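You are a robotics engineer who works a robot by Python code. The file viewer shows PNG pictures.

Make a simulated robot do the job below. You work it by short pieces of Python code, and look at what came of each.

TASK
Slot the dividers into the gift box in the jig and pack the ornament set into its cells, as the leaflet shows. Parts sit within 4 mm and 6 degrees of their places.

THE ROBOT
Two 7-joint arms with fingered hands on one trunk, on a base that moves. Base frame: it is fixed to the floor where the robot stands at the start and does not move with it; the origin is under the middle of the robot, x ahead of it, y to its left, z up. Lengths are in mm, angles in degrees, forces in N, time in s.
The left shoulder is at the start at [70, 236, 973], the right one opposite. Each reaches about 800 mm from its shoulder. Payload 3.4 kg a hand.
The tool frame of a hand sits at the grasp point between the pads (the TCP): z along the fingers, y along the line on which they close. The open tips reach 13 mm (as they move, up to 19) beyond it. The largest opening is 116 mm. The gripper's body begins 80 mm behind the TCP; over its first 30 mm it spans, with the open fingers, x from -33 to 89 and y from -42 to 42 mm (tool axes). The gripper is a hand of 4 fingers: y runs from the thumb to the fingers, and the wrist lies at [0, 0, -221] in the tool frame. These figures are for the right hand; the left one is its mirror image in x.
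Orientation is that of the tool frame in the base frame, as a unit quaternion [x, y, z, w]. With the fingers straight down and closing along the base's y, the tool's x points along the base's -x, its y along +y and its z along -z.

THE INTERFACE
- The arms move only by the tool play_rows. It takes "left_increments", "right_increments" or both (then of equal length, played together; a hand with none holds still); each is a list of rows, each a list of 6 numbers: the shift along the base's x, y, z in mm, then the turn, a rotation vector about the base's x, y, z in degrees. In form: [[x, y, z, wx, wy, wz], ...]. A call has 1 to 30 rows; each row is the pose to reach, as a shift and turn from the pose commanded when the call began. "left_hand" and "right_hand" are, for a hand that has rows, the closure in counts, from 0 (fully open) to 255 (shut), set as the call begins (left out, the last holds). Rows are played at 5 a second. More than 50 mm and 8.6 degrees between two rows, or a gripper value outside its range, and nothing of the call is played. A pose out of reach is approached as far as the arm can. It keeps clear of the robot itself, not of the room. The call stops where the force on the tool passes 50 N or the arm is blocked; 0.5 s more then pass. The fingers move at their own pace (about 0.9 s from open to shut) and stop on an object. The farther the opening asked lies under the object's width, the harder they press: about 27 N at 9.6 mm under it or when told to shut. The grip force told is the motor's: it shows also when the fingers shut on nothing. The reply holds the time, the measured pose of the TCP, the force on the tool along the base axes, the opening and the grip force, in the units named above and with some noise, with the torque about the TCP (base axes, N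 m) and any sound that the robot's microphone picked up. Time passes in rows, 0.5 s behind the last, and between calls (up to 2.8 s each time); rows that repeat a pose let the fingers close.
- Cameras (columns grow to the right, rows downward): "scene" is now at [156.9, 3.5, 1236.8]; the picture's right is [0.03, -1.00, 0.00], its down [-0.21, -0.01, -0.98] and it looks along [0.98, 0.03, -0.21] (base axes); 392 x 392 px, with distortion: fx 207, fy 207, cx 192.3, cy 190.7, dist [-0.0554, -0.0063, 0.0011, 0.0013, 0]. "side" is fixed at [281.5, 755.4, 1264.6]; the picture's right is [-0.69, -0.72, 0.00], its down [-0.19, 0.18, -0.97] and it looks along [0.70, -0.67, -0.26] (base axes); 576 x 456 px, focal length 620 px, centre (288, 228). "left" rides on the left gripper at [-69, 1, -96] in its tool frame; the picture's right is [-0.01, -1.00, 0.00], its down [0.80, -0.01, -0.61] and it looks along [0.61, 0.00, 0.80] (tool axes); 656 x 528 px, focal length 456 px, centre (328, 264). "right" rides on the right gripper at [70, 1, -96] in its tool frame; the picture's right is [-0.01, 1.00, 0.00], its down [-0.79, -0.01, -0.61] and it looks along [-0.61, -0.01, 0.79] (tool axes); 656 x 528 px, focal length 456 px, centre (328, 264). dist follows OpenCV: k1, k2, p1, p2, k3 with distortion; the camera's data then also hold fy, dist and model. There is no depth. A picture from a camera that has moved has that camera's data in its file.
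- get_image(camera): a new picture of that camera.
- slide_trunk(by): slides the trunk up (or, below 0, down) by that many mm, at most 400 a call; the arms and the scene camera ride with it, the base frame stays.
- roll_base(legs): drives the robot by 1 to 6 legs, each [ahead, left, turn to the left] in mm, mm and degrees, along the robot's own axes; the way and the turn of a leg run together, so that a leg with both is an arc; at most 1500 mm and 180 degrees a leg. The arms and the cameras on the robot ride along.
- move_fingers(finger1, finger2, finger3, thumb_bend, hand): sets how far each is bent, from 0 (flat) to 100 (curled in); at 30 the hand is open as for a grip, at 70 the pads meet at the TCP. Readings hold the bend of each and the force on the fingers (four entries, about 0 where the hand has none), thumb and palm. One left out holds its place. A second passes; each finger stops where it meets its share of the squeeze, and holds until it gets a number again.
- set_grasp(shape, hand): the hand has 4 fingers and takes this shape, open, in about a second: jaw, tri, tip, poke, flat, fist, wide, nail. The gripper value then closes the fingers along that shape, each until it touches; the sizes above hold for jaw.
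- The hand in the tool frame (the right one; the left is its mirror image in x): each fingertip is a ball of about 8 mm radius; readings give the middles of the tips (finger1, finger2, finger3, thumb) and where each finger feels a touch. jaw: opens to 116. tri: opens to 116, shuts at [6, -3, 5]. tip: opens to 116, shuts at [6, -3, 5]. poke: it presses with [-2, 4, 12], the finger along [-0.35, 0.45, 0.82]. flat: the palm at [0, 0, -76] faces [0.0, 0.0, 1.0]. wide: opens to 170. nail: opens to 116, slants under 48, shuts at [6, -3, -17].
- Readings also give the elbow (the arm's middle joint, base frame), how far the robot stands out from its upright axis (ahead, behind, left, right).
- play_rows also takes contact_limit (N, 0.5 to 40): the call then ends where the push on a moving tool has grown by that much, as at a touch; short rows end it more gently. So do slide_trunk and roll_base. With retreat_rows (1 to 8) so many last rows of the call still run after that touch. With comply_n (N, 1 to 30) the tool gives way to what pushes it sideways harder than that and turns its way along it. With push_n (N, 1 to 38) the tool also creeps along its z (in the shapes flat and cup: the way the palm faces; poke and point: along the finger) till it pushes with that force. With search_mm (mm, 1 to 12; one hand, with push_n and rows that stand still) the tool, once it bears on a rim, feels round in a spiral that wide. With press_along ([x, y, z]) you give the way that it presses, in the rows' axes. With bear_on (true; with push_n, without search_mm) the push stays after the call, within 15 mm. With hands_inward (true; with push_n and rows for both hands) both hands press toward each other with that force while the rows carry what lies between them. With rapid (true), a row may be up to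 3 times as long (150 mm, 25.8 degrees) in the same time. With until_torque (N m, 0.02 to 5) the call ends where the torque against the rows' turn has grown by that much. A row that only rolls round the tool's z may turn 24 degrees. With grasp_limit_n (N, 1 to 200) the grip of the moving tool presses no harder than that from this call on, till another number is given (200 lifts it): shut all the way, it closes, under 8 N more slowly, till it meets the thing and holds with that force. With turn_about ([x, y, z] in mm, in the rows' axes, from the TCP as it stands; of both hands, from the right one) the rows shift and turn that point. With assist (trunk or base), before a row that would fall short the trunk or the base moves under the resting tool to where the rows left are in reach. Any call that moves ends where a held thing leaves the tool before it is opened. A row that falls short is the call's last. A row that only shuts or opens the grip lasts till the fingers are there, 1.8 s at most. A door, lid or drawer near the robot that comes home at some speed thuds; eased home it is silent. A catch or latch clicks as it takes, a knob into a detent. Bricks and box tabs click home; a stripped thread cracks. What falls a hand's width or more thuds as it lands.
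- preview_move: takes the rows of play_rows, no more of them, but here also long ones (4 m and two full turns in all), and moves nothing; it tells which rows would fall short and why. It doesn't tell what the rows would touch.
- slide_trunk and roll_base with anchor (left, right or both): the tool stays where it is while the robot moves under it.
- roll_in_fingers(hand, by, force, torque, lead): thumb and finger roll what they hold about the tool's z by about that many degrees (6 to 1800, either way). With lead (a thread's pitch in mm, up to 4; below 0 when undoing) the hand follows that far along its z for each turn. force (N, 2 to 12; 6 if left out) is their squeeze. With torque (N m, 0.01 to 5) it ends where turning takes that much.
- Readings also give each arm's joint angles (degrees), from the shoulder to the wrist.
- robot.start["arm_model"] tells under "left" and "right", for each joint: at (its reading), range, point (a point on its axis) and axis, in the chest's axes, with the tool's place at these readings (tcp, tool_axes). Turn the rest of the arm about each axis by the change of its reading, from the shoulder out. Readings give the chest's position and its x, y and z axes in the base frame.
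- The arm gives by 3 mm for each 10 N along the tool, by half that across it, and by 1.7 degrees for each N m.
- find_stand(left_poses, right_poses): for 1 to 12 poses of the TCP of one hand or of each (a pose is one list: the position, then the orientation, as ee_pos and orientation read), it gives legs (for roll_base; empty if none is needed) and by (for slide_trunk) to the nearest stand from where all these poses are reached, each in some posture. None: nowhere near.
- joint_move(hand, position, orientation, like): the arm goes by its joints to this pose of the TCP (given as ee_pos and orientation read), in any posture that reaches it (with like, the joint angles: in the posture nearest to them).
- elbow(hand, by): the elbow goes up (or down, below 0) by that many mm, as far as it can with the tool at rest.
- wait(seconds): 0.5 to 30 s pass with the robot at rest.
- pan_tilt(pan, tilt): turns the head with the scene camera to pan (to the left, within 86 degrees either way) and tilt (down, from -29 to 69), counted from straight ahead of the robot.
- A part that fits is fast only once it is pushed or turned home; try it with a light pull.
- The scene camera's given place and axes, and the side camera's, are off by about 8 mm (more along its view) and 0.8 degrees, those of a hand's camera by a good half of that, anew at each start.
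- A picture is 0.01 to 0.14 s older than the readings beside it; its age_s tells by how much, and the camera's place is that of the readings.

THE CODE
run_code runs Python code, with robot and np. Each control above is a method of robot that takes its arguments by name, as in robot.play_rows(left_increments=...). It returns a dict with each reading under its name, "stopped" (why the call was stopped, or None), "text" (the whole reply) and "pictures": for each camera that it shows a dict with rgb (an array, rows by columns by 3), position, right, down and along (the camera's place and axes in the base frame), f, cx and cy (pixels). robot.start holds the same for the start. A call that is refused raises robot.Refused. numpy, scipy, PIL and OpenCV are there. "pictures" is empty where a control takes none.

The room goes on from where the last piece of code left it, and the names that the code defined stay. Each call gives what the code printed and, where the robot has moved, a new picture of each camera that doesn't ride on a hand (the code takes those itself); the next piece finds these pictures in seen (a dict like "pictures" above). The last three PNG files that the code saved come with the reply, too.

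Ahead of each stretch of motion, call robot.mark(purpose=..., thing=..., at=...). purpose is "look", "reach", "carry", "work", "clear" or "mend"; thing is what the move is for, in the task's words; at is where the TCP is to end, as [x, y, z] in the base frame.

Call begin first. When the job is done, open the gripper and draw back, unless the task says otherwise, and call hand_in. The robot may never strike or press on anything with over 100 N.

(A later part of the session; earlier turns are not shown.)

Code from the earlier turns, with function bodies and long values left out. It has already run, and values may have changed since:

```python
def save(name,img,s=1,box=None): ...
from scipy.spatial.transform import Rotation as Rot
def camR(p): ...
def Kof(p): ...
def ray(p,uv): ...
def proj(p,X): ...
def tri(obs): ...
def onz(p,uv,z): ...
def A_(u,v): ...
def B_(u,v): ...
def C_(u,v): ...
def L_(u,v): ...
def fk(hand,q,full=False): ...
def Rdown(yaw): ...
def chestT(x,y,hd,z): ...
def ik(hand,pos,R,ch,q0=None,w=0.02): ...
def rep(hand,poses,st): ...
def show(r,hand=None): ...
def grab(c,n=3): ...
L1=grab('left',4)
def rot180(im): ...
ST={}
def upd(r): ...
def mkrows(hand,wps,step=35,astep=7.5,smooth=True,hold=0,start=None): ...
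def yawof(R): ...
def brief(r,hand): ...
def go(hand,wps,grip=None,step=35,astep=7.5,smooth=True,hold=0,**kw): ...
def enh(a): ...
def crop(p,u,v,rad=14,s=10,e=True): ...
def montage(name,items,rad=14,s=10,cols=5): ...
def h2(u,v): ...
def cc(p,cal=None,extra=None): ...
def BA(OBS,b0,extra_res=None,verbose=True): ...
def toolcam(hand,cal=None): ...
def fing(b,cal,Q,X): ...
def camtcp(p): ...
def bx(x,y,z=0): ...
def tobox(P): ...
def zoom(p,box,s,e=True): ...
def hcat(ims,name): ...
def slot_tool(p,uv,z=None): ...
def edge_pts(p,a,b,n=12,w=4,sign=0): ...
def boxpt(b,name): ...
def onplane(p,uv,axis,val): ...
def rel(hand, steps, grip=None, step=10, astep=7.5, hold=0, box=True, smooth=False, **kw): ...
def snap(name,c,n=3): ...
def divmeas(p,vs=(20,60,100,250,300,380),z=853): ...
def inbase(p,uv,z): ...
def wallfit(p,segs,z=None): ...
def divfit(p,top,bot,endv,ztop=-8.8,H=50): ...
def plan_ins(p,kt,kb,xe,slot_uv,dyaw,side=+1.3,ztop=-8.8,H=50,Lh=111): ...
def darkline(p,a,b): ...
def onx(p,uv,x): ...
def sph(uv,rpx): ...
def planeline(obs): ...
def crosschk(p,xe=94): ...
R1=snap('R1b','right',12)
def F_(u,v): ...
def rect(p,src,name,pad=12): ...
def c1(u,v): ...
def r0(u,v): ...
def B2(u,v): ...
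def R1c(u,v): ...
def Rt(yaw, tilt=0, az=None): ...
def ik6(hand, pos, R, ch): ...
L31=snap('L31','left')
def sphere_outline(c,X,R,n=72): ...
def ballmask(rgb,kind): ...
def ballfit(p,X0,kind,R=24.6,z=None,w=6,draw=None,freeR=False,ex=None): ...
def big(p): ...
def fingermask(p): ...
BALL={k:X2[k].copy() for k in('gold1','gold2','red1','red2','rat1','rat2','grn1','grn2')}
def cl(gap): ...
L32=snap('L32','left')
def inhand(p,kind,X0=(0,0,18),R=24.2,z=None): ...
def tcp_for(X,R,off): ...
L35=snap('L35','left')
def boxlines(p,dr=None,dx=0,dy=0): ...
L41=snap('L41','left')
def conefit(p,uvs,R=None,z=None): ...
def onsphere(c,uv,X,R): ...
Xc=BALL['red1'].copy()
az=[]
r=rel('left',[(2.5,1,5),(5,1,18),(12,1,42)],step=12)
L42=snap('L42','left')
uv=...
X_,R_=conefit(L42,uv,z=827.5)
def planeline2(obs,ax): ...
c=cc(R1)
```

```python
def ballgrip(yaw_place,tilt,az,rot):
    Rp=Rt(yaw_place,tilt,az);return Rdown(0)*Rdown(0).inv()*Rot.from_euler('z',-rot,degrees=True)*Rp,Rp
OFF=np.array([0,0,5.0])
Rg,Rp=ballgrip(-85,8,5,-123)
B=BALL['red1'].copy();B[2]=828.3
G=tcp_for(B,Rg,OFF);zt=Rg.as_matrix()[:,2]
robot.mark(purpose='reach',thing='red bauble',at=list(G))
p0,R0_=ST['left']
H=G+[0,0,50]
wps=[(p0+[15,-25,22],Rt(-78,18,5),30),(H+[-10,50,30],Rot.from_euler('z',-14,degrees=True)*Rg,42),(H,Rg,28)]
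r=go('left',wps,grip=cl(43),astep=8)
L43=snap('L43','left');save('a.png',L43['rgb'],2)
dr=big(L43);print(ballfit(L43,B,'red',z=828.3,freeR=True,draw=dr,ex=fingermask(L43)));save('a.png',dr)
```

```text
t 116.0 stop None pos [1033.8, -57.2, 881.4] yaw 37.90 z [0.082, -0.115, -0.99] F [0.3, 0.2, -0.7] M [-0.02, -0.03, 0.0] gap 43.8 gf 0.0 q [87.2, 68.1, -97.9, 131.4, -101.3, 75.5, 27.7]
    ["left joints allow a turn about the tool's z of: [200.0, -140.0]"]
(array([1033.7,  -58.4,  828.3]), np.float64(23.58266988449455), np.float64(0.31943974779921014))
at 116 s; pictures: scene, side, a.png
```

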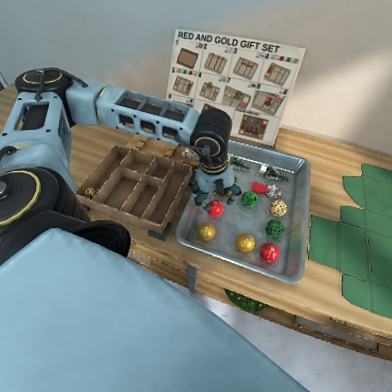

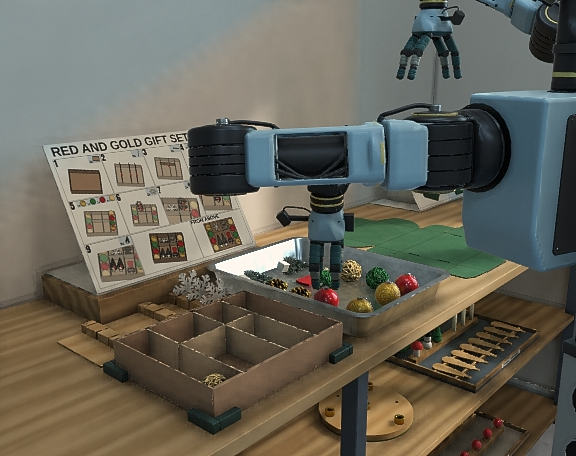

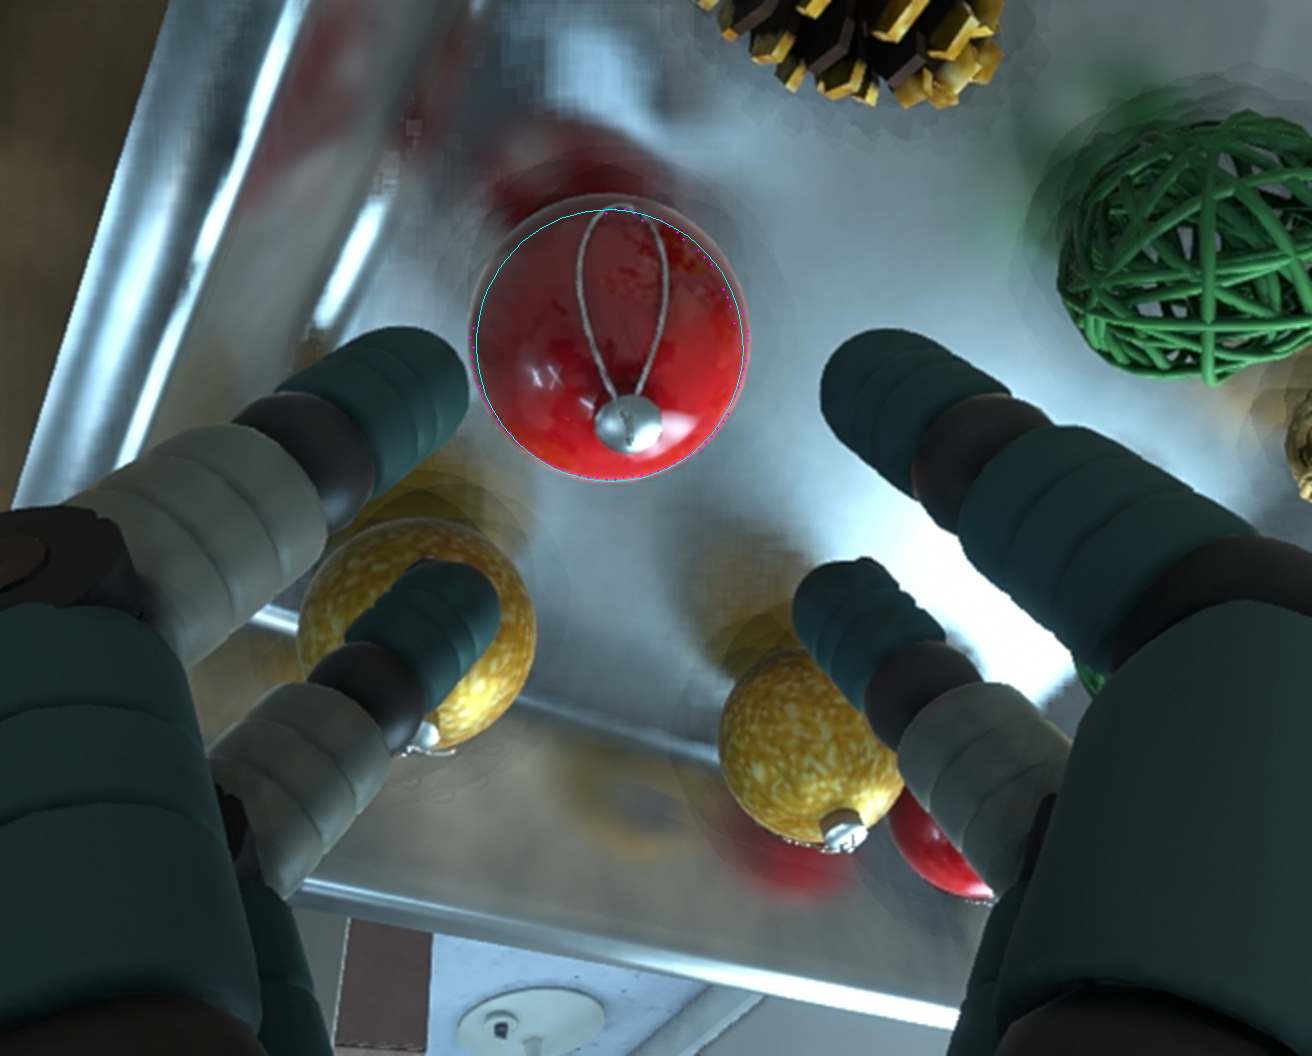

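```python
def circ4(l,r_,t,b):
    cu=(l+r_)/2;cv_=(t+b)/2;return [h2(l,cv_),h2(r_,cv_),h2(cu,t),h2(cu,b)]
Xa,Ra=conefit(L43,circ4(468,749.5,194,483),z=828);Xb,Rb=conefit(L31,circ4(539,717,326,508),z=828)
Xr,e=tri([(cc(L43),proj(cc(L43),Xa)),(cc(L31),proj(cc(L31),Xb))]);print(Xa,Ra,Xb,Rb,Xr,e)
c=cc(L43);print('cap',onsphere(c,h2(628,424),Xa,29)-Xa,'loop',onsphere(c,h2(622,208),Xa,25.5)-Xa)
B=Xa.copy();B[2]=np.clip(Xr[2],826.5,829)
G=tcp_for(B,Rg,OFF)
r=go('left',[(G+[0,0,25],Rg,14),(G,Rg,12)],smooth=False)
L44=snap('L44','left')
r=rel('left',[(0,0,0)],grip=255,grasp_limit_n=4)
print(r['left_fingertips'],r['left_finger forces'])
L45=snap('L45','left')
hcat([zoom(L44,(150,130,500,400),2.5,False),zoom(L45,(150,130,500,400),2.5,False)],'a.png')
```

```text
[1034.5  -57.7  828. ] 24.902399743996423 [1034.6  -56.6  828. ] 24.635776976167676 [1034.7  -57.3  829.2] [np.float64(0.13045743145142663), np.float64(0.1304574314516236)]
cap [ 0.3  0.4 29. ] loop [21.2 13.6  3.9]
t 117.4 stop None pos [1035.5, -57.9, 837.8] yaw 37.90 z [0.084, -0.102, -0.991] F [0.5, -1.3, 0.9] M [0.15, 0.06, -0.02] gap 43.9 gf 0.2 q [85.3, 65.8, -104.3, 128.6, -107.4, 70.2, 28.8]
    ["left joints allow a turn about the tool's z of: [200.0, -140.0]"]
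t 118.7 stop None pos [1035.5, -55.1, 835.1] yaw 37.89 z [0.082, -0.103, -0.991] F [-0.1, 0.0, 0.8] M [-0.02, -0.01, -0.01] gap 34.6 gf 3.5 q [85.1, 65.9, -104.4, 128.7, -107.6, 70.0, 28.8]
    ["left joints allow a turn about the tool's z of: [200.0, -140.0]"]
   box [   7.  -250.6  835.1]
[[-18.6, 25.0, 4.1], [18.9, 25.0, 3.9], [19.1, -24.9, 4.2], [-17.5, -24.9, 4.6]] [2.3, 2.2, 2.6, 0.0, 1.7, 0.0]
at 119 s; pictures: scene, side, a.png
```

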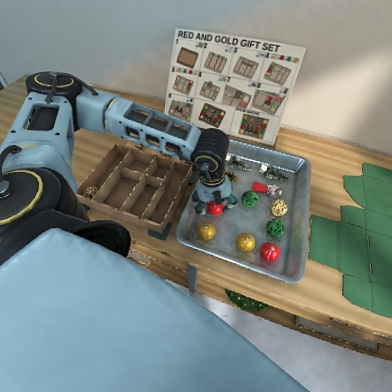

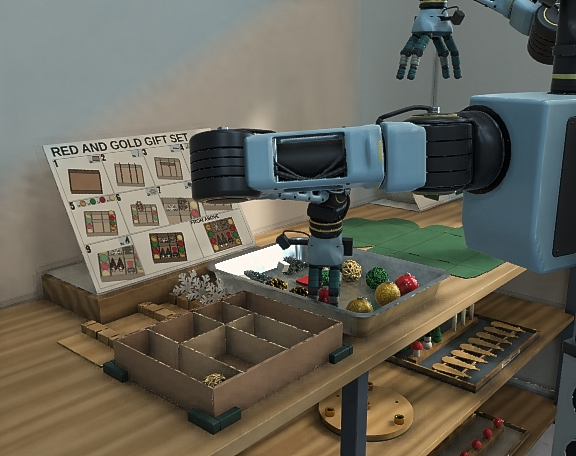

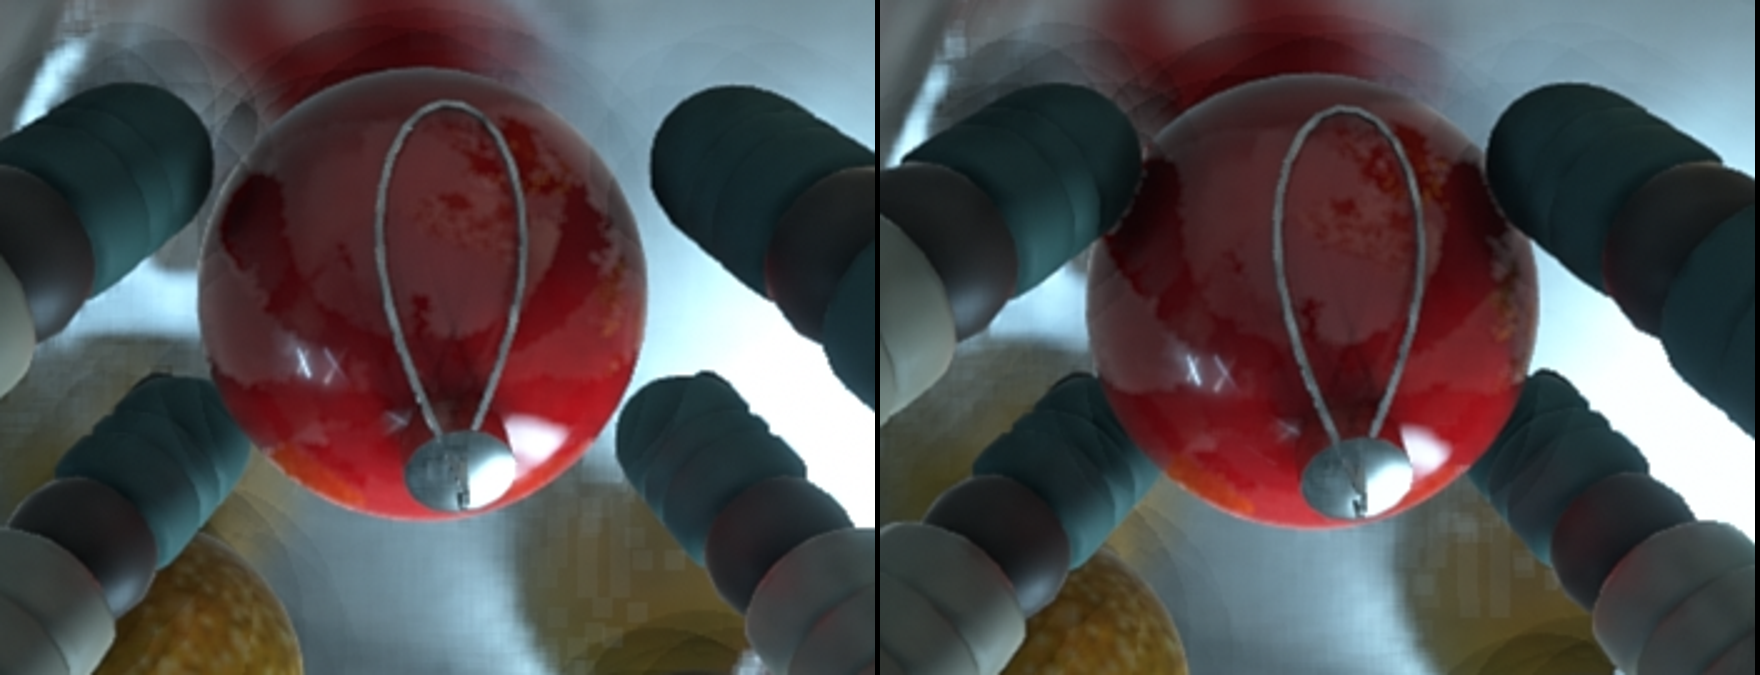

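```python
def held(p,l,r_,t,b,R=24.6):
    cu=(l+r_)/2;cv_=(t+b)/2;X,_=conefit(p,[(l,cv_),(r_,cv_),(cu,t),(cu,b)],R=R);tt,Re=camtcp(p);return Re.inv().apply(X-tt),X
off,Xh=held(L45,232.4,412.8,158.8,341.2);print(off,Xh)
t,Re=camtcp(L45);c=cc(L45)
capT=Re.inv().apply(onsphere(c,(150+477/2.5-.3,130+478/2.5-.3),Xh,29)-Xh);loopT=Re.inv().apply(onsphere(c,(150+462/2.5-.3,130+110/2.5-.3),Xh,25.5)-Xh);print(capT,loopT,'placed',Rp.apply(capT),Rp.apply(loopT))
T=tcp_for(bx(-27,111,884),Rp,off)
robot.mark(purpose='carry',thing='red bauble',at=list(tcp_for(bx(-27,111,828),Rp,off)))
p0,R0_=ST['left']
wps=[(p0+[0,-2,12],R0_,8),(p0+[0,0,50],R0_,20),(p0+[-8,45,75],Rot.from_euler('z',-15,degrees=True)*Rg,32),(T+[8,-45,15],Rot.from_euler('z',12,degrees=True)*Rp,42),(T,Rp,25)]
r=go('left',wps,astep=8)
L46=snap('L46','left');print(r['left_fingertips'],r['left_finger forces'])
save('a.png',boxlines(L46))
```

```text
[ 0.5 -0.1  6.6] [1035.2  -56.6  828.8]
[ -0.9  -4.3 -28.7] [-25.   -3.   -3.9] placed [-0.2 -0.9 29. ] [ -0.2 -25.1   4.3]
t 123.5 stop None pos [969.2, 301.5, 891.6] yaw -85.02 z [-0.143, -0.017, -0.99] F [-0.7, 0.3, 0.3] M [-0.01, 0.02, 0.0] gap 34.6 gf 4.0 q [89.8, 120.3, -96.9, 114.8, -90.5, 91.4, -165.2]
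    ["left joints allow a turn about the tool's z of: [0.0, -330.0]"]
[[-18.6, 25.0, 4.1], [18.9, 25.0, 3.9], [19.5, -24.4, 4.2], [-19.0, -25.0, 4.0]] [3.0, 3.1, 3.3, 0.1, 2.6, 0.1]
at 124 s; pictures: scene, side, a.png
```

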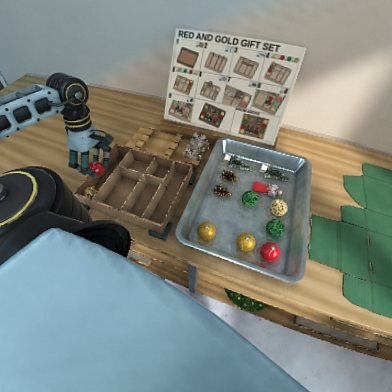

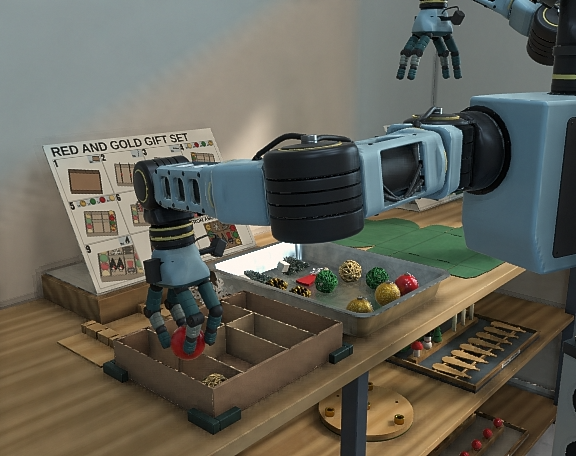

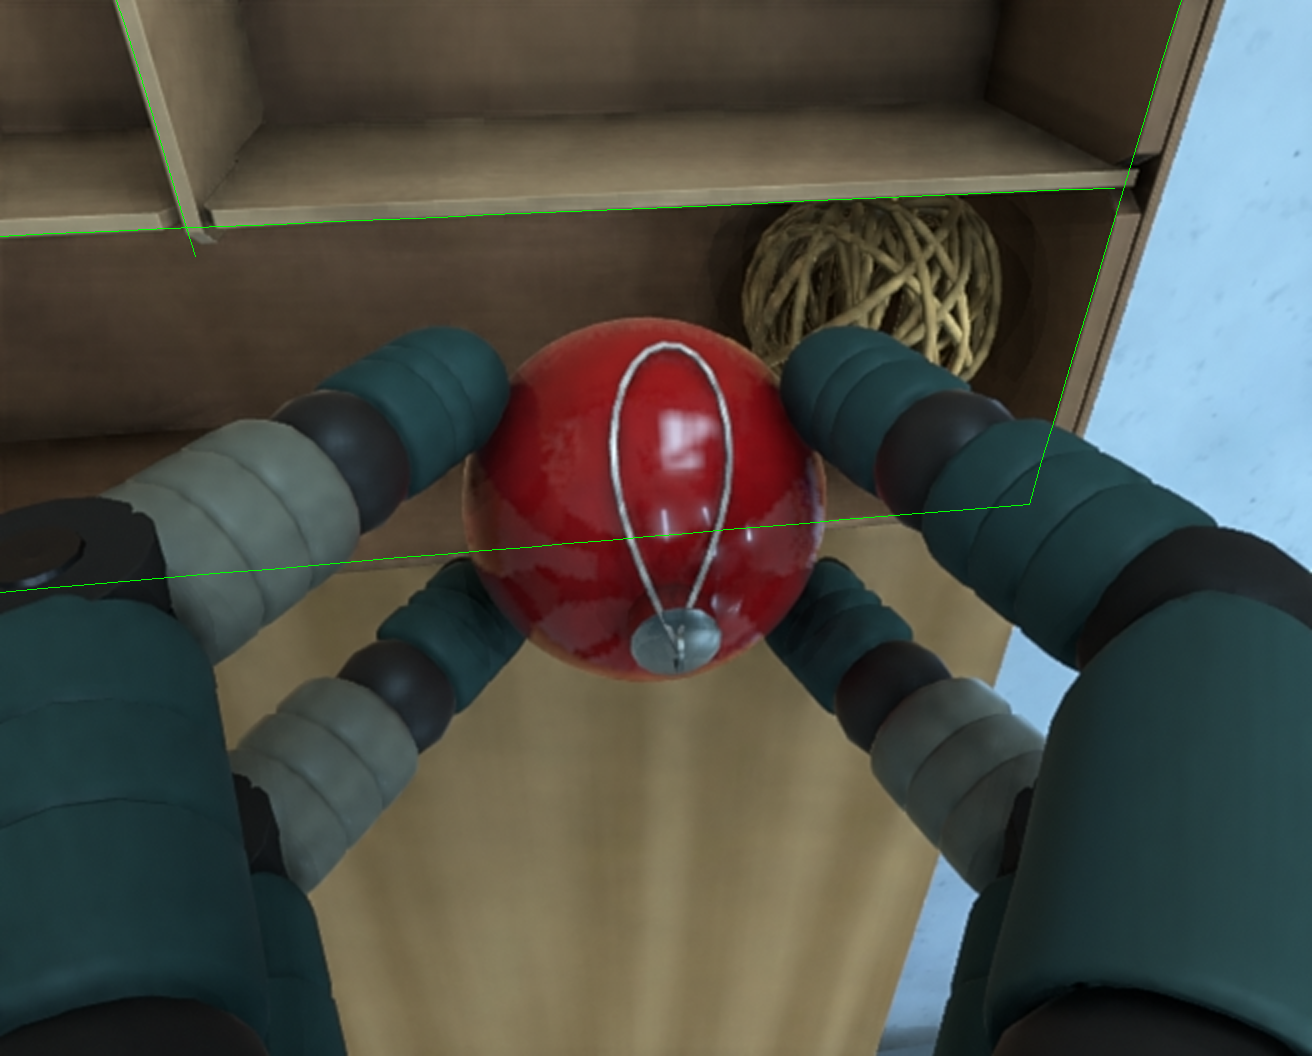

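```python
def lower(x,y,Rp,off,zs=(845,826.5),lim=2.0):
    r=go('left',[(tcp_for(bx(x,y,zs[0]),Rp,off),Rp,5)],smooth=False,astep=2,contact_limit=lim)
    if r['stopped']: return r
    p=snap('tmp','left',1);print('  at',tobox(ST['left'][0]+ST['left'][1].apply(off)))
    r=go('left',[(tcp_for(bx(x,y,zs[1]),Rp,off),Rp,4)],smooth=False,astep=2,contact_limit=lim);return r
r=lower(-27.5,110.7,Rp,off)
L47=snap('L47','left');print(r['left_fingertips'],r['left_finger forces'],tobox(ST['left'][0]+ST['left'][1].apply(off)))
save('a.png',boxlines(L47),.7)
```

```text
t 125.9 stop None pos [971.6, 299.1, 851.2] yaw -84.88 z [-0.135, -0.012, -0.991] F [1.2, -1.3, -0.4] M [-0.01, 0.0, -0.01] gap 35.8 gf 3.1 q [88.9, 118.2, -103.6, 113.5, -93.5, 83.9, -164.3]
    ["left joints allow a turn about the tool's z of: [0.0, -330.0]"]
  at [-26.2 108.3 844.6]
t 127.7 stop stopped in row 5 (left hand): the force on the tool changed by as much as was asked; the commanded pose now lies on the row's line, as far along as the tool got pos [970.1, 303.8, 833.4] yaw -84.80 z [-0.138, -0.012, -0.99] F [0.4, -1.1, 0.4] M [-0.02, 0.02, 0.01] gap 36.2 gf 3.4 q [87.7, 117.5, -105.9, 112.0, -93.9, 80.6, -165.0]
    ["left joints allow a turn about the tool's z of: [0.0, -340.0]", "stopped in row 5 (left hand): the force on the tool changed by as much as was asked; the commanded pose now lies on the row's line, as far along as the tool got"]
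[[-19.0, 23.9, 3.7], [18.9, 25.0, 3.9], [19.0, -24.9, 4.9], [-19.0, -25.0, 4.0]] [3.0, 3.0, 3.4, 0.1, 2.6, 0.0] [-27.  112.9 826.9]
at 128 s; pictures: scene, side, a.png
```

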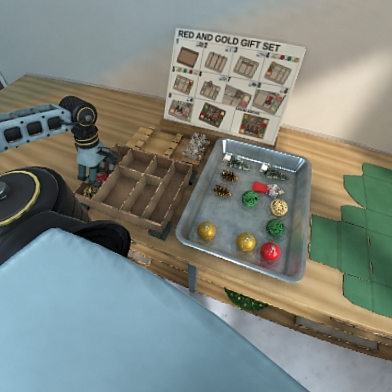

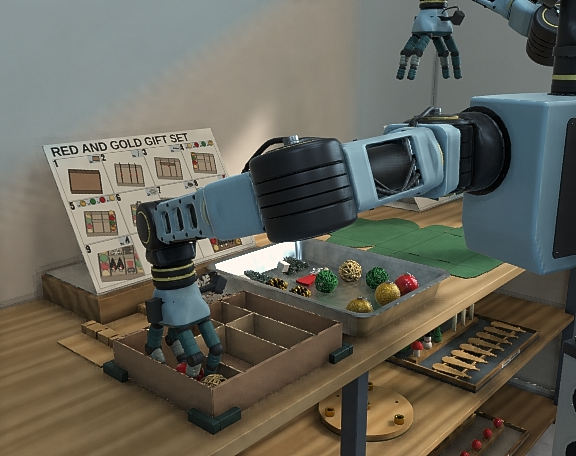

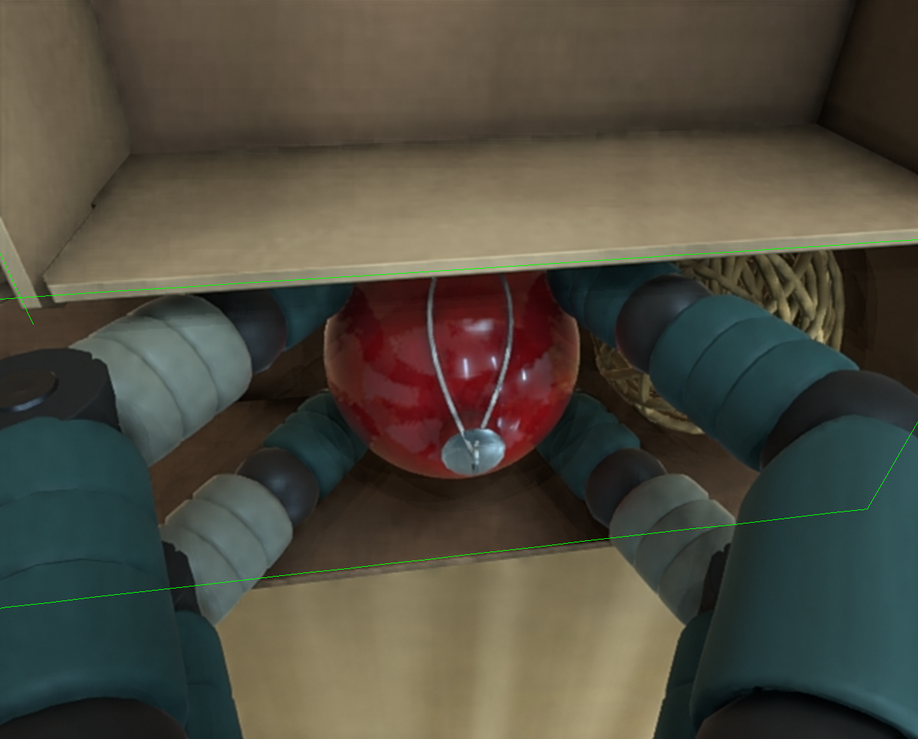

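```python
def release(gap,up=50,name='tmp'):
    p0,R0_=ST['left'];z=-R0_.as_matrix()[:,2]
    r=go('left',[(p0+z*0.5,R0_,.3),(p0+z*10,R0_,10),(p0+z*up,R0_,20)],grip=cl(gap),smooth=False)
    return snap(name,'left')
robot.mark(purpose='clear',thing='red bauble',at=list(ST['left'][0]+[7,0,55]))
L48=release(40,55,'L48')
save('a.png',boxlines(L48))
```

```text
t 129.8 stop None pos [977.4, 303.9, 889.4] yaw -84.88 z [-0.135, -0.012, -0.991] F [-0.1, 0.3, 0.2] M [-0.02, -0.01, 0.01] gap 40.7 gf 0.1 q [87.9, 118.6, -95.9, 113.3, -90.2, 90.0, -165.1]
    ["left joints allow a turn about the tool's z of: [0.0, -330.0]"]
at 130 s; pictures: scene, side, a.png
```

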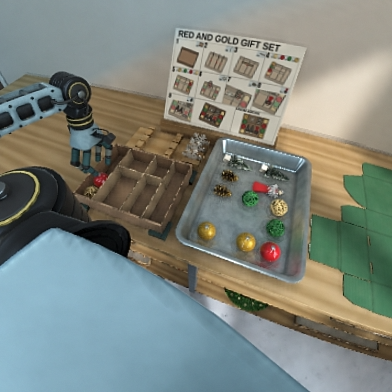

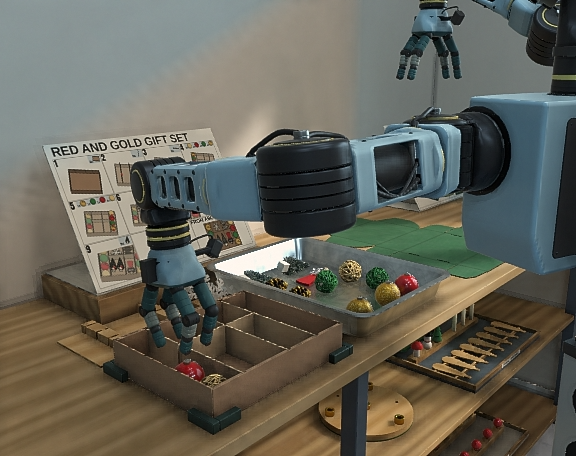

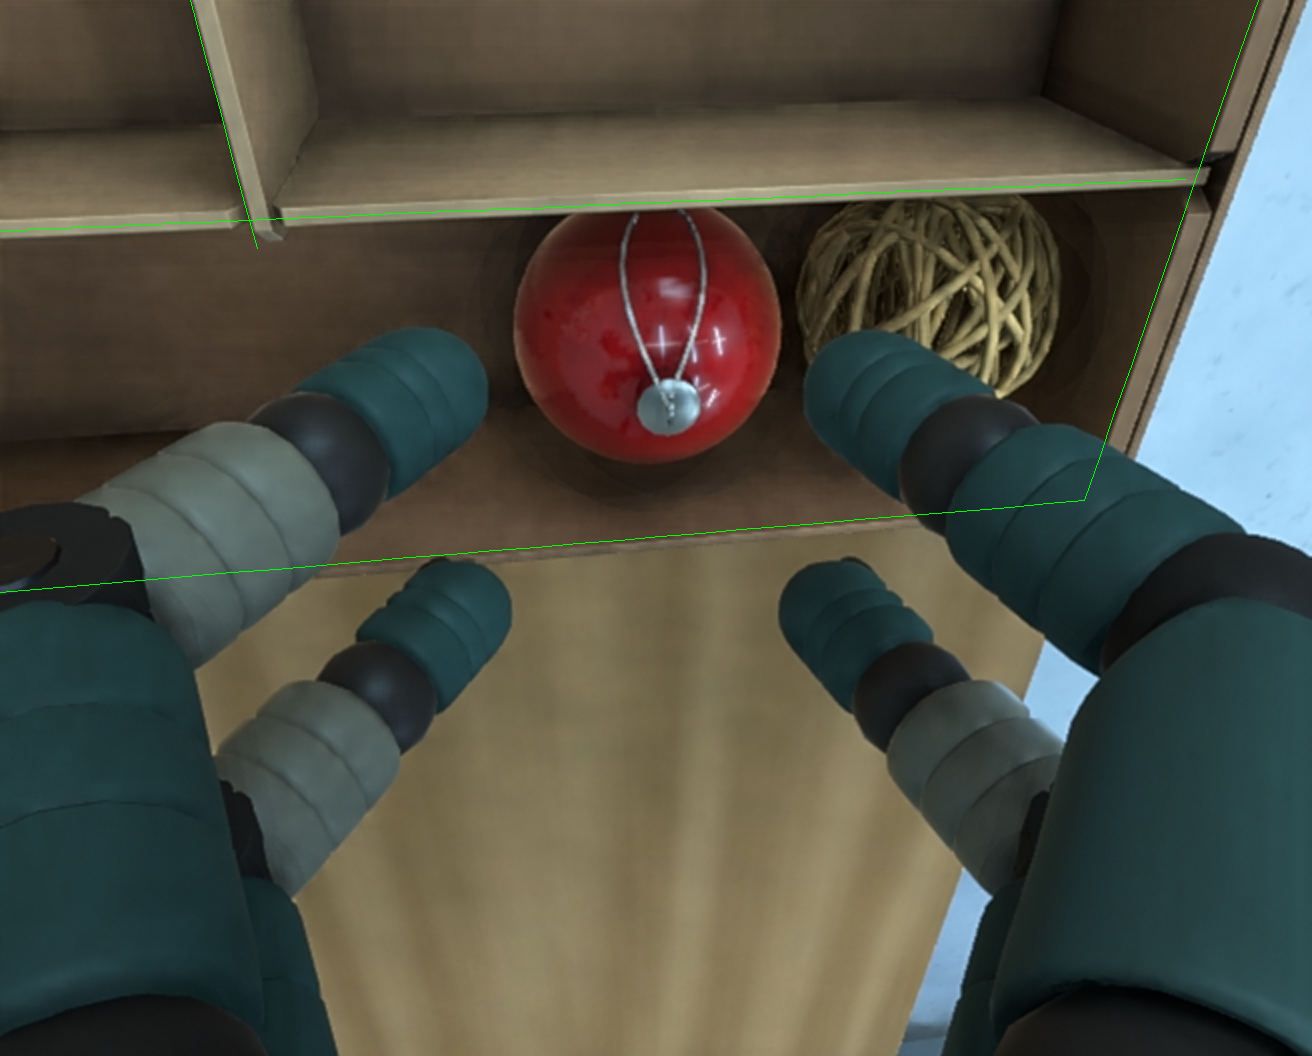

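```python
c=cc(L48)
Xr,_=conefit(L48,[h2(*q) for q in((514,330),(530,268),(781,325),(765,265),(648,463),(560,430),(740,425))],z=828);print('red',tobox(Xr),_,'cap',onsphere(c,h2(668,406),Xr,29)-Xr)
Xs,_=conefit(L48,[h2(*q) for q in((795,295),(808,245),(1061,290),(1050,240),(1040,360),(1010,392))],z=827.5);print('straw',tobox(Xs),_)
print('liner',tobox(onz(c,h2(1203,163),855)),'div',tobox(onz(c,h2(650,200),852.7)),'wall',tobox(onz(c,h2(650,542),855)))
B=np.array([957.7,-63.5,828.5])
Rg=Rdown(5);G=tcp_for(B,Rg,[0,0,6]);H=G+[0,0,50]
robot.mark(purpose='reach',thing='gold bauble',at=list(G))
p0,R0_=ST['left']
wps=[(p0+[0,-30,22],Rt(-78,6,5),30),(H+[0,50,28],Rdown(-6),42),(H,Rg,28)]
r=go('left',wps,grip=cl(43),astep=8)
L49=snap('L49','left')
dr=big(L49);Xg,Rr,_=ballfit(L49,B,'gold',z=828.5,freeR=True,draw=dr,ex=fingermask(L49));print(Xg,Rr);save('a.png',dr[:800,200:1100])
```

```text
red [-27.6 112.6 828. ] 24.503258663299487 cap [ 0.6 -0.4 29. ]
straw [-80.7 109.7 827.5] 24.232420201671843
liner [-108.4   78.   855. ] div [-24.8  80.7 852.7] wall [-24.3 141.1 855. ]
t 132.3 stop None pos [967.3, 78.9, 914.1] yaw -28.77 z [-0.038, -0.021, -0.999] F [0.1, -0.9, 0.2] M [-0.01, 0.01, -0.02] gap 44.0 gf 0.1 q [89.3, 100.4, -92.4, 144.0, -90.1, 88.1, -60.1]
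    ['left hand out of reach, approached as far as the arm can: row 9 (row 9: joint 4 at its end (1 is at the shoulder); short by 20.0 mm and 5.0 degrees)', "left joints allow a turn about the tool's z of: [110.0, -230.0]"]
[951.6 -54.2 828.5] 13.79111453565009
at 132 s; pictures: scene, side, a.png
```

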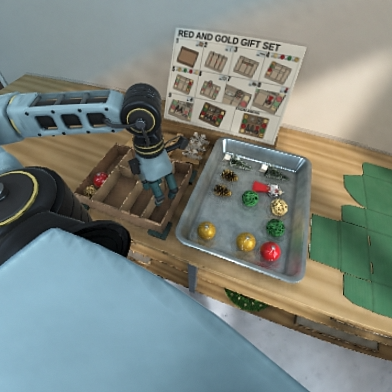

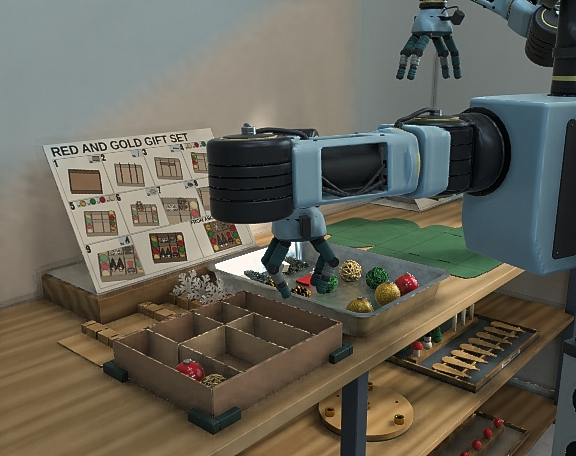

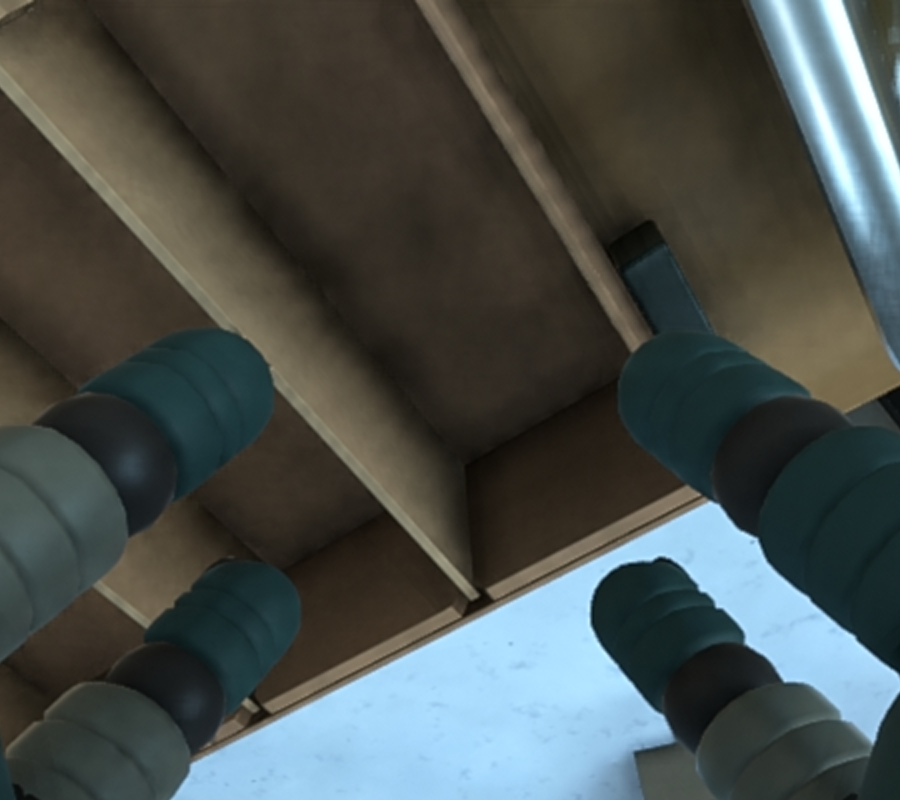

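```python
_go=go
def go(hand,wps,grip=None,step=35,astep=7.5,smooth=True,hold=0,**kw):
    rows=mkrows(hand,wps,step,astep,smooth,hold)
    tx=robot.preview_move(**{hand+'_increments':rows})['text']
    if not tx.startswith('every row'): raise RuntimeError(tx)
    return _go(hand,wps,grip,step,astep,smooth,hold,**kw)
r=upd(robot.slide_trunk(by=95,anchor='left'));brief(r,'left');print(r['chest position'])
r=go('left',[(H+[0,50,28],Rdown(-8),35),(H,Rg,25)],astep=8)
L49=snap('L49','left')
dr=big(L49);Xg,Rr,_=ballfit(L49,B,'gold',z=828.5,freeR=True,draw=dr,ex=fingermask(L49));print(Xg,Rr);save('a.png',dr[:800,200:1100])
```

```text
t 134.3 stop None pos [967.2, 78.8, 913.7] yaw -28.77 z [-0.04, -0.021, -0.999] F [0.1, 0.5, 0.1] M [0.02, 0.01, 0.02] gap 44.0 gf 0.1 q [81.9, 95.3, -107.8, 138.8, -107.1, 72.7, -58.0]
[613.4, -152.4, 1244.4]
t 136.8 stop None pos [957.2, -61.6, 884.6] yaw 5.27 z [0.002, 0.0, -1.0] F [1.0, 0.0, -0.8] M [0.0, -0.05, -0.04] gap 44.0 gf 0.0 q [76.0, 59.3, -106.6, 133.8, -115.9, 75.1, 9.3]
    ["left joints allow a turn about the tool's z of: [190.0, -170.0]"]
[957.3 -63.2 828.5] 24.333556241245102
at 137 s; pictures: scene, side, a.png
```

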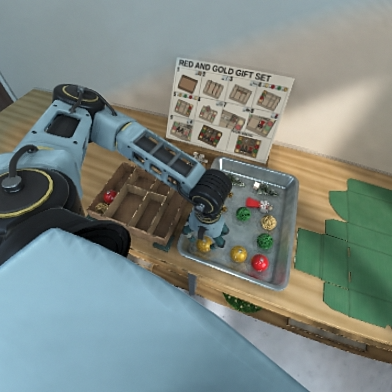

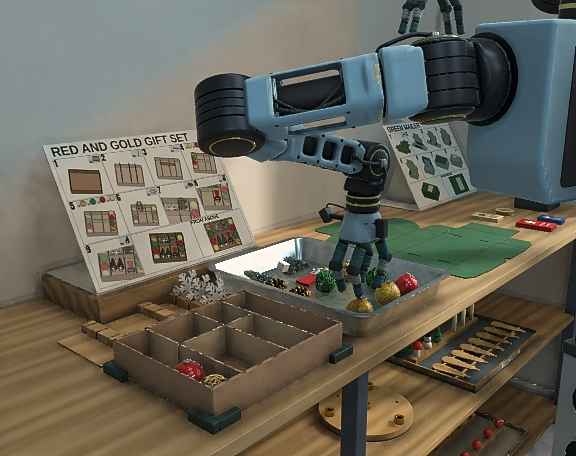

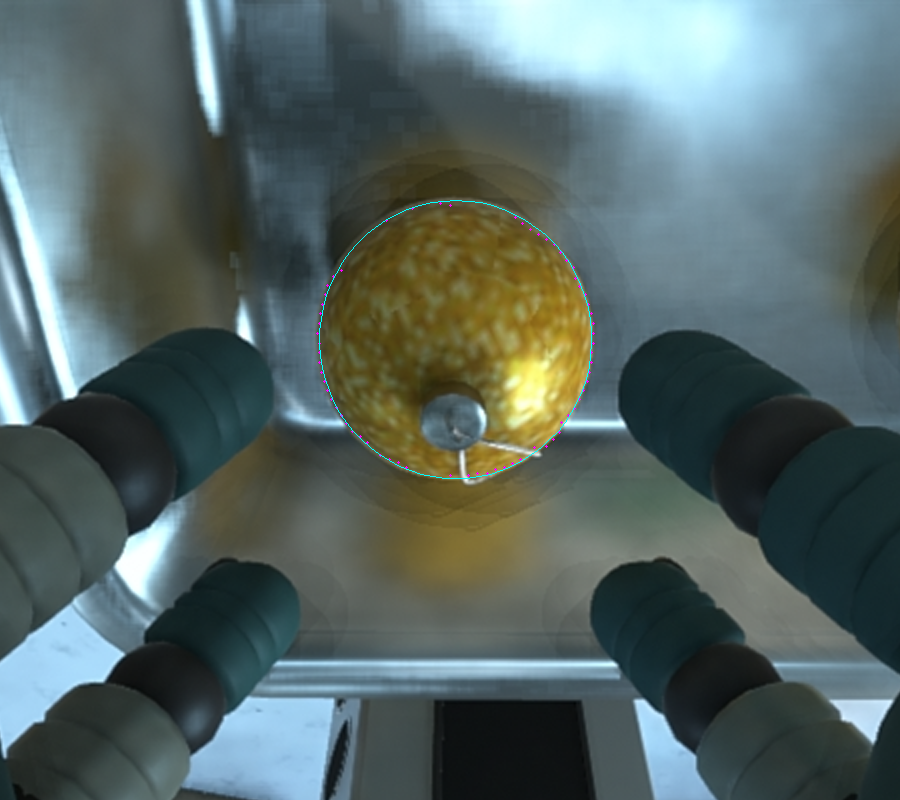

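```python
def azim(p,Xc,uvs,R=25.4):
    c=cc(p);v=np.array([onsphere(c,q,Xc,R)-Xc for q in uvs]);a=np.degrees(np.arctan2(v[:,1],v[:,0]))%360;print('az',a,'z',v[:,2]);return a
a=azim(L49,Xg,[h2(662,455),h2(664,473),h2(695,443),h2(722,449)])
def pick(B,Rg,dz=6.5,force=4):
    G=tcp_for(B,Rg,[0,0,dz])
    r=go('left',[(G+[0,0,25],Rg,14),(G,Rg,12)],smooth=False)
    r=rel('left',[(0,0,0)],grip=255,grasp_limit_n=force)
    print(r['left_fingertips'],r['left_finger forces']);return r
r=pick(Xg,Rg)
L50=snap('L50','left');off,Xh,_=inhand(L50,'gold',(0,0,6),R=24.4);print(off,Xh)
```

```text
az [192.6 191.3 230.2 234.8] z [23.8 21.  23.6 20.6]
t 138.0 stop None pos [957.3, -63.2, 834.4] yaw 5.16 z [-0.0, 0.002, -1.0] F [0.0, -0.5, 1.2] M [0.05, 0.01, -0.01] gap 44.0 gf 0.1 q [70.1, 55.5, -109.3, 127.2, -122.4, 70.1, 9.7]
    ["left joints allow a turn about the tool's z of: [190.0, -170.0]"]
t 139.3 stop None pos [958.1, -63.4, 834.3] yaw 5.27 z [0.0, 0.0, -1.0] F [0.1, -0.4, -0.2] M [0.02, 0.04, -0.04] gap 35.8 gf 2.3 q [70.1, 55.6, -109.3, 127.1, -122.4, 70.0, 9.6]
    ["left joints allow a turn about the tool's z of: [190.0, -170.0]"]
   box [ -70.8 -252.1  834.3]
[[-18.7, 25.3, 4.2], [19.2, 25.0, 4.9], [19.1, -24.7, 4.3], [-18.2, -24.6, 4.6]] [1.9, 2.1, 2.2, 0.1, 1.7, 0.0]
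[ 2.3 -0.7  7.3] [955.6 -65.  827. ]
at 139 s; pictures: scene, side, ih.png
```

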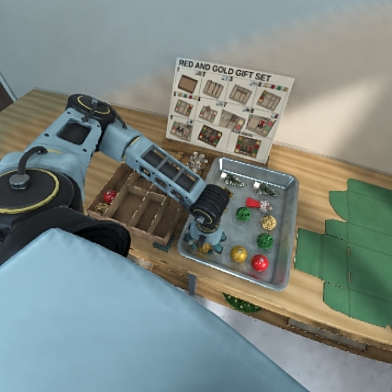

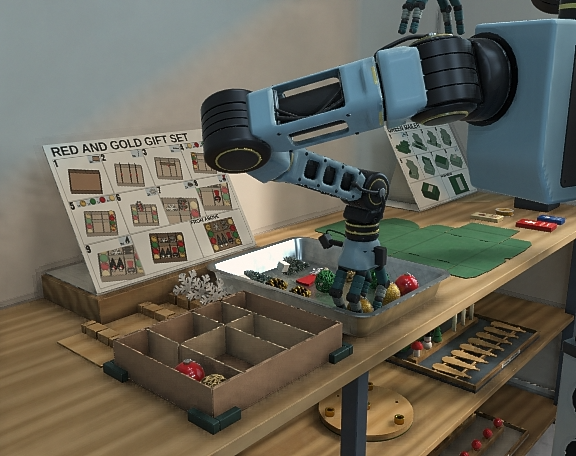

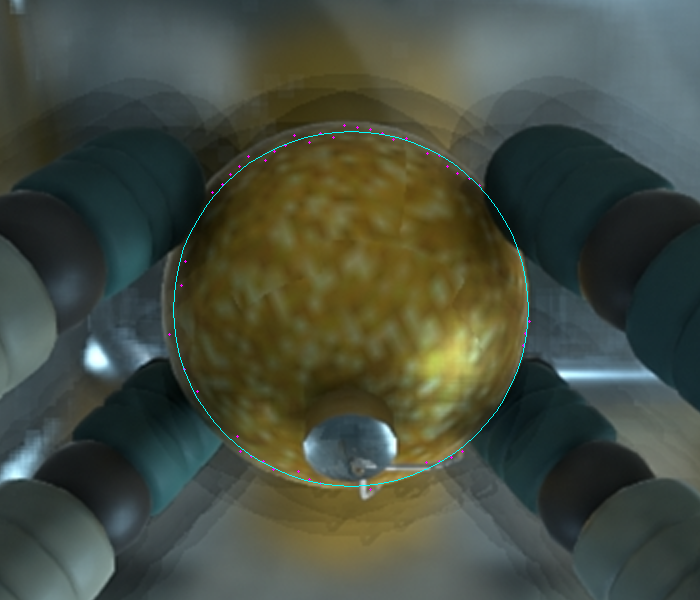

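```python
off,Xh=held(L50,463/2-.25,829/2-.25,321/2-.25,688/2-.25);print(off)
Rp=Rdown(68.3)
T=tcp_for(bx(80.5,111.3,884),Rp,off)
robot.mark(purpose='carry',thing='gold bauble',at=list(tcp_for(bx(80.5,111.3,860),Rp,off)))
p0,R0_=ST['left']
wps=[(p0+[0,0,12],R0_,8),(p0+[2,0,50],R0_,20),(p0+[20,45,72],Rdown(13),32),(T+[-14,-45,14],Rdown(61),42),(T,Rp,25)]
r=go('left',wps,astep=8)
L51=snap('L51','left');print(r['left_fingertips'],tobox(ST['left'][0]+ST['left'][1].apply(off)))
save('a.png',boxlines(L51))
```

```text
[ 0.2 -0.1  5.3]
t 144.1 stop None pos [1077.8, 311.5, 890.2] yaw 67.73 z [-0.002, 0.003, -1.0] F [0.6, 0.9, -1.0] M [0.01, 0.03, -0.02] gap 35.0 gf 3.8 q [75.3, 98.4, -100.8, 93.1, -89.5, 64.7, -12.6]
    ["left joints allow a turn about the tool's z of: [160.0, -180.0]"]
[[-18.7, 25.3, 4.2], [19.2, 25.0, 4.9], [19.1, -23.8, 4.2], [-18.2, -24.6, 4.6]] [ 80.6 109.6 885.1]
at 144 s; pictures: scene, side, a.png
```

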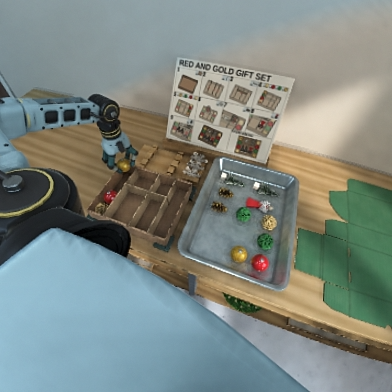

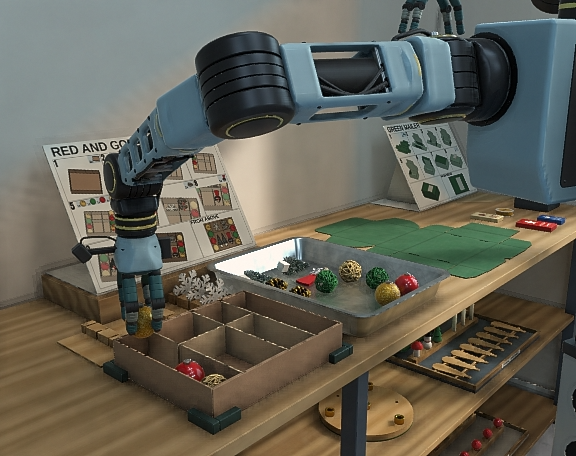

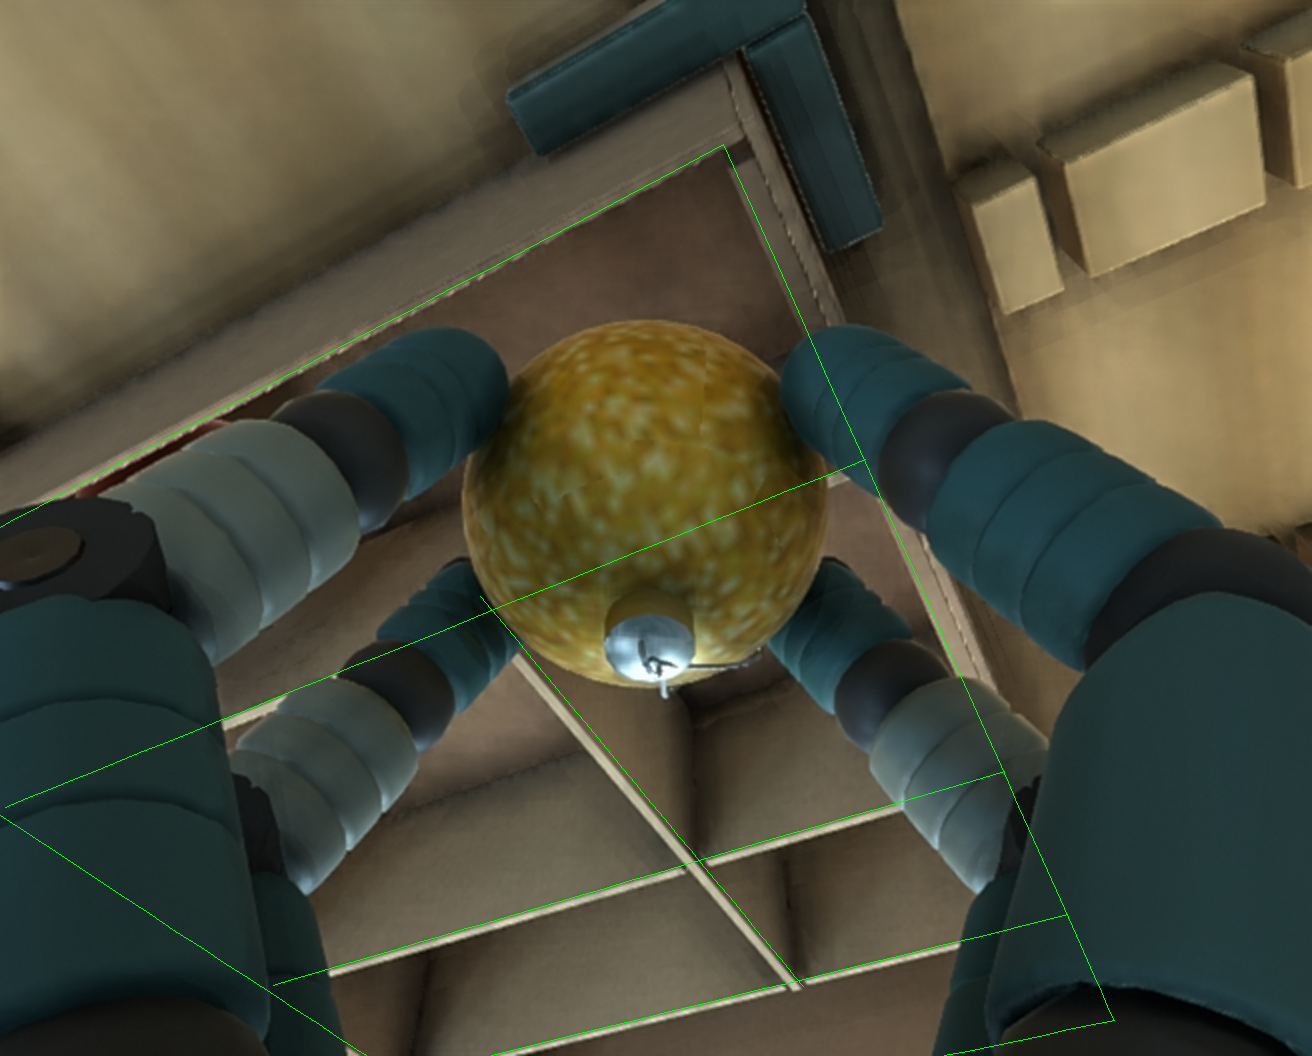

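```python
r=rel('left',[(-.6,.8,-22.5)],step=6,contact_limit=2)
L52=snap('L52','left');print(tobox(ST['left'][0]+ST['left'][1].apply(off)))
robot.mark(purpose='clear',thing='gold bauble',at=list(ST['left'][0]+[0,0,25]))
r=rel('left',[(0,0,0)],grip=cl(46),hold=1)
L53=snap('L53','left');S53=snap('S53','side')
save('a.png',boxlines(L53))
```

```text
t 145.9 stop stopped in row 4 (left hand): the force on the tool changed by as much as was asked; the commanded pose now lies on the row's line, as far along as the tool got pos [1077.1, 313.2, 870.0] yaw 67.73 z [0.001, 0.006, -1.0] F [-0.2, -0.7, 1.8] M [-0.03, -0.01, -0.01] gap 34.7 gf 3.6 q [73.3, 96.4, -102.6, 90.9, -88.8, 60.8, -13.0]
    ["left joints allow a turn about the tool's z of: [160.0, -180.0]", "stopped in row 4 (left hand): the force on the tool changed by as much as was asked; the commanded pose now lies on the row's line, as far along as the tool got"]
   box [ 80.8 112.6 870. ]
[ 80.9 111.2 864.3]
t 147.3 stop None pos [1077.5, 310.9, 869.0] yaw 67.73 z [-0.002, 0.003, -1.0] F [0.5, 0.7, 0.3] M [-0.02, 0.0, 0.02] gap 45.9 gf 0.0 q [73.3, 96.4, -102.6, 91.0, -88.8, 60.8, -12.9]
    ["left joints allow a turn about the tool's z of: [160.0, -180.0]"]
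   box [ 81.  110.3 869. ]
at 147 s; pictures: scene, side, a.png
```

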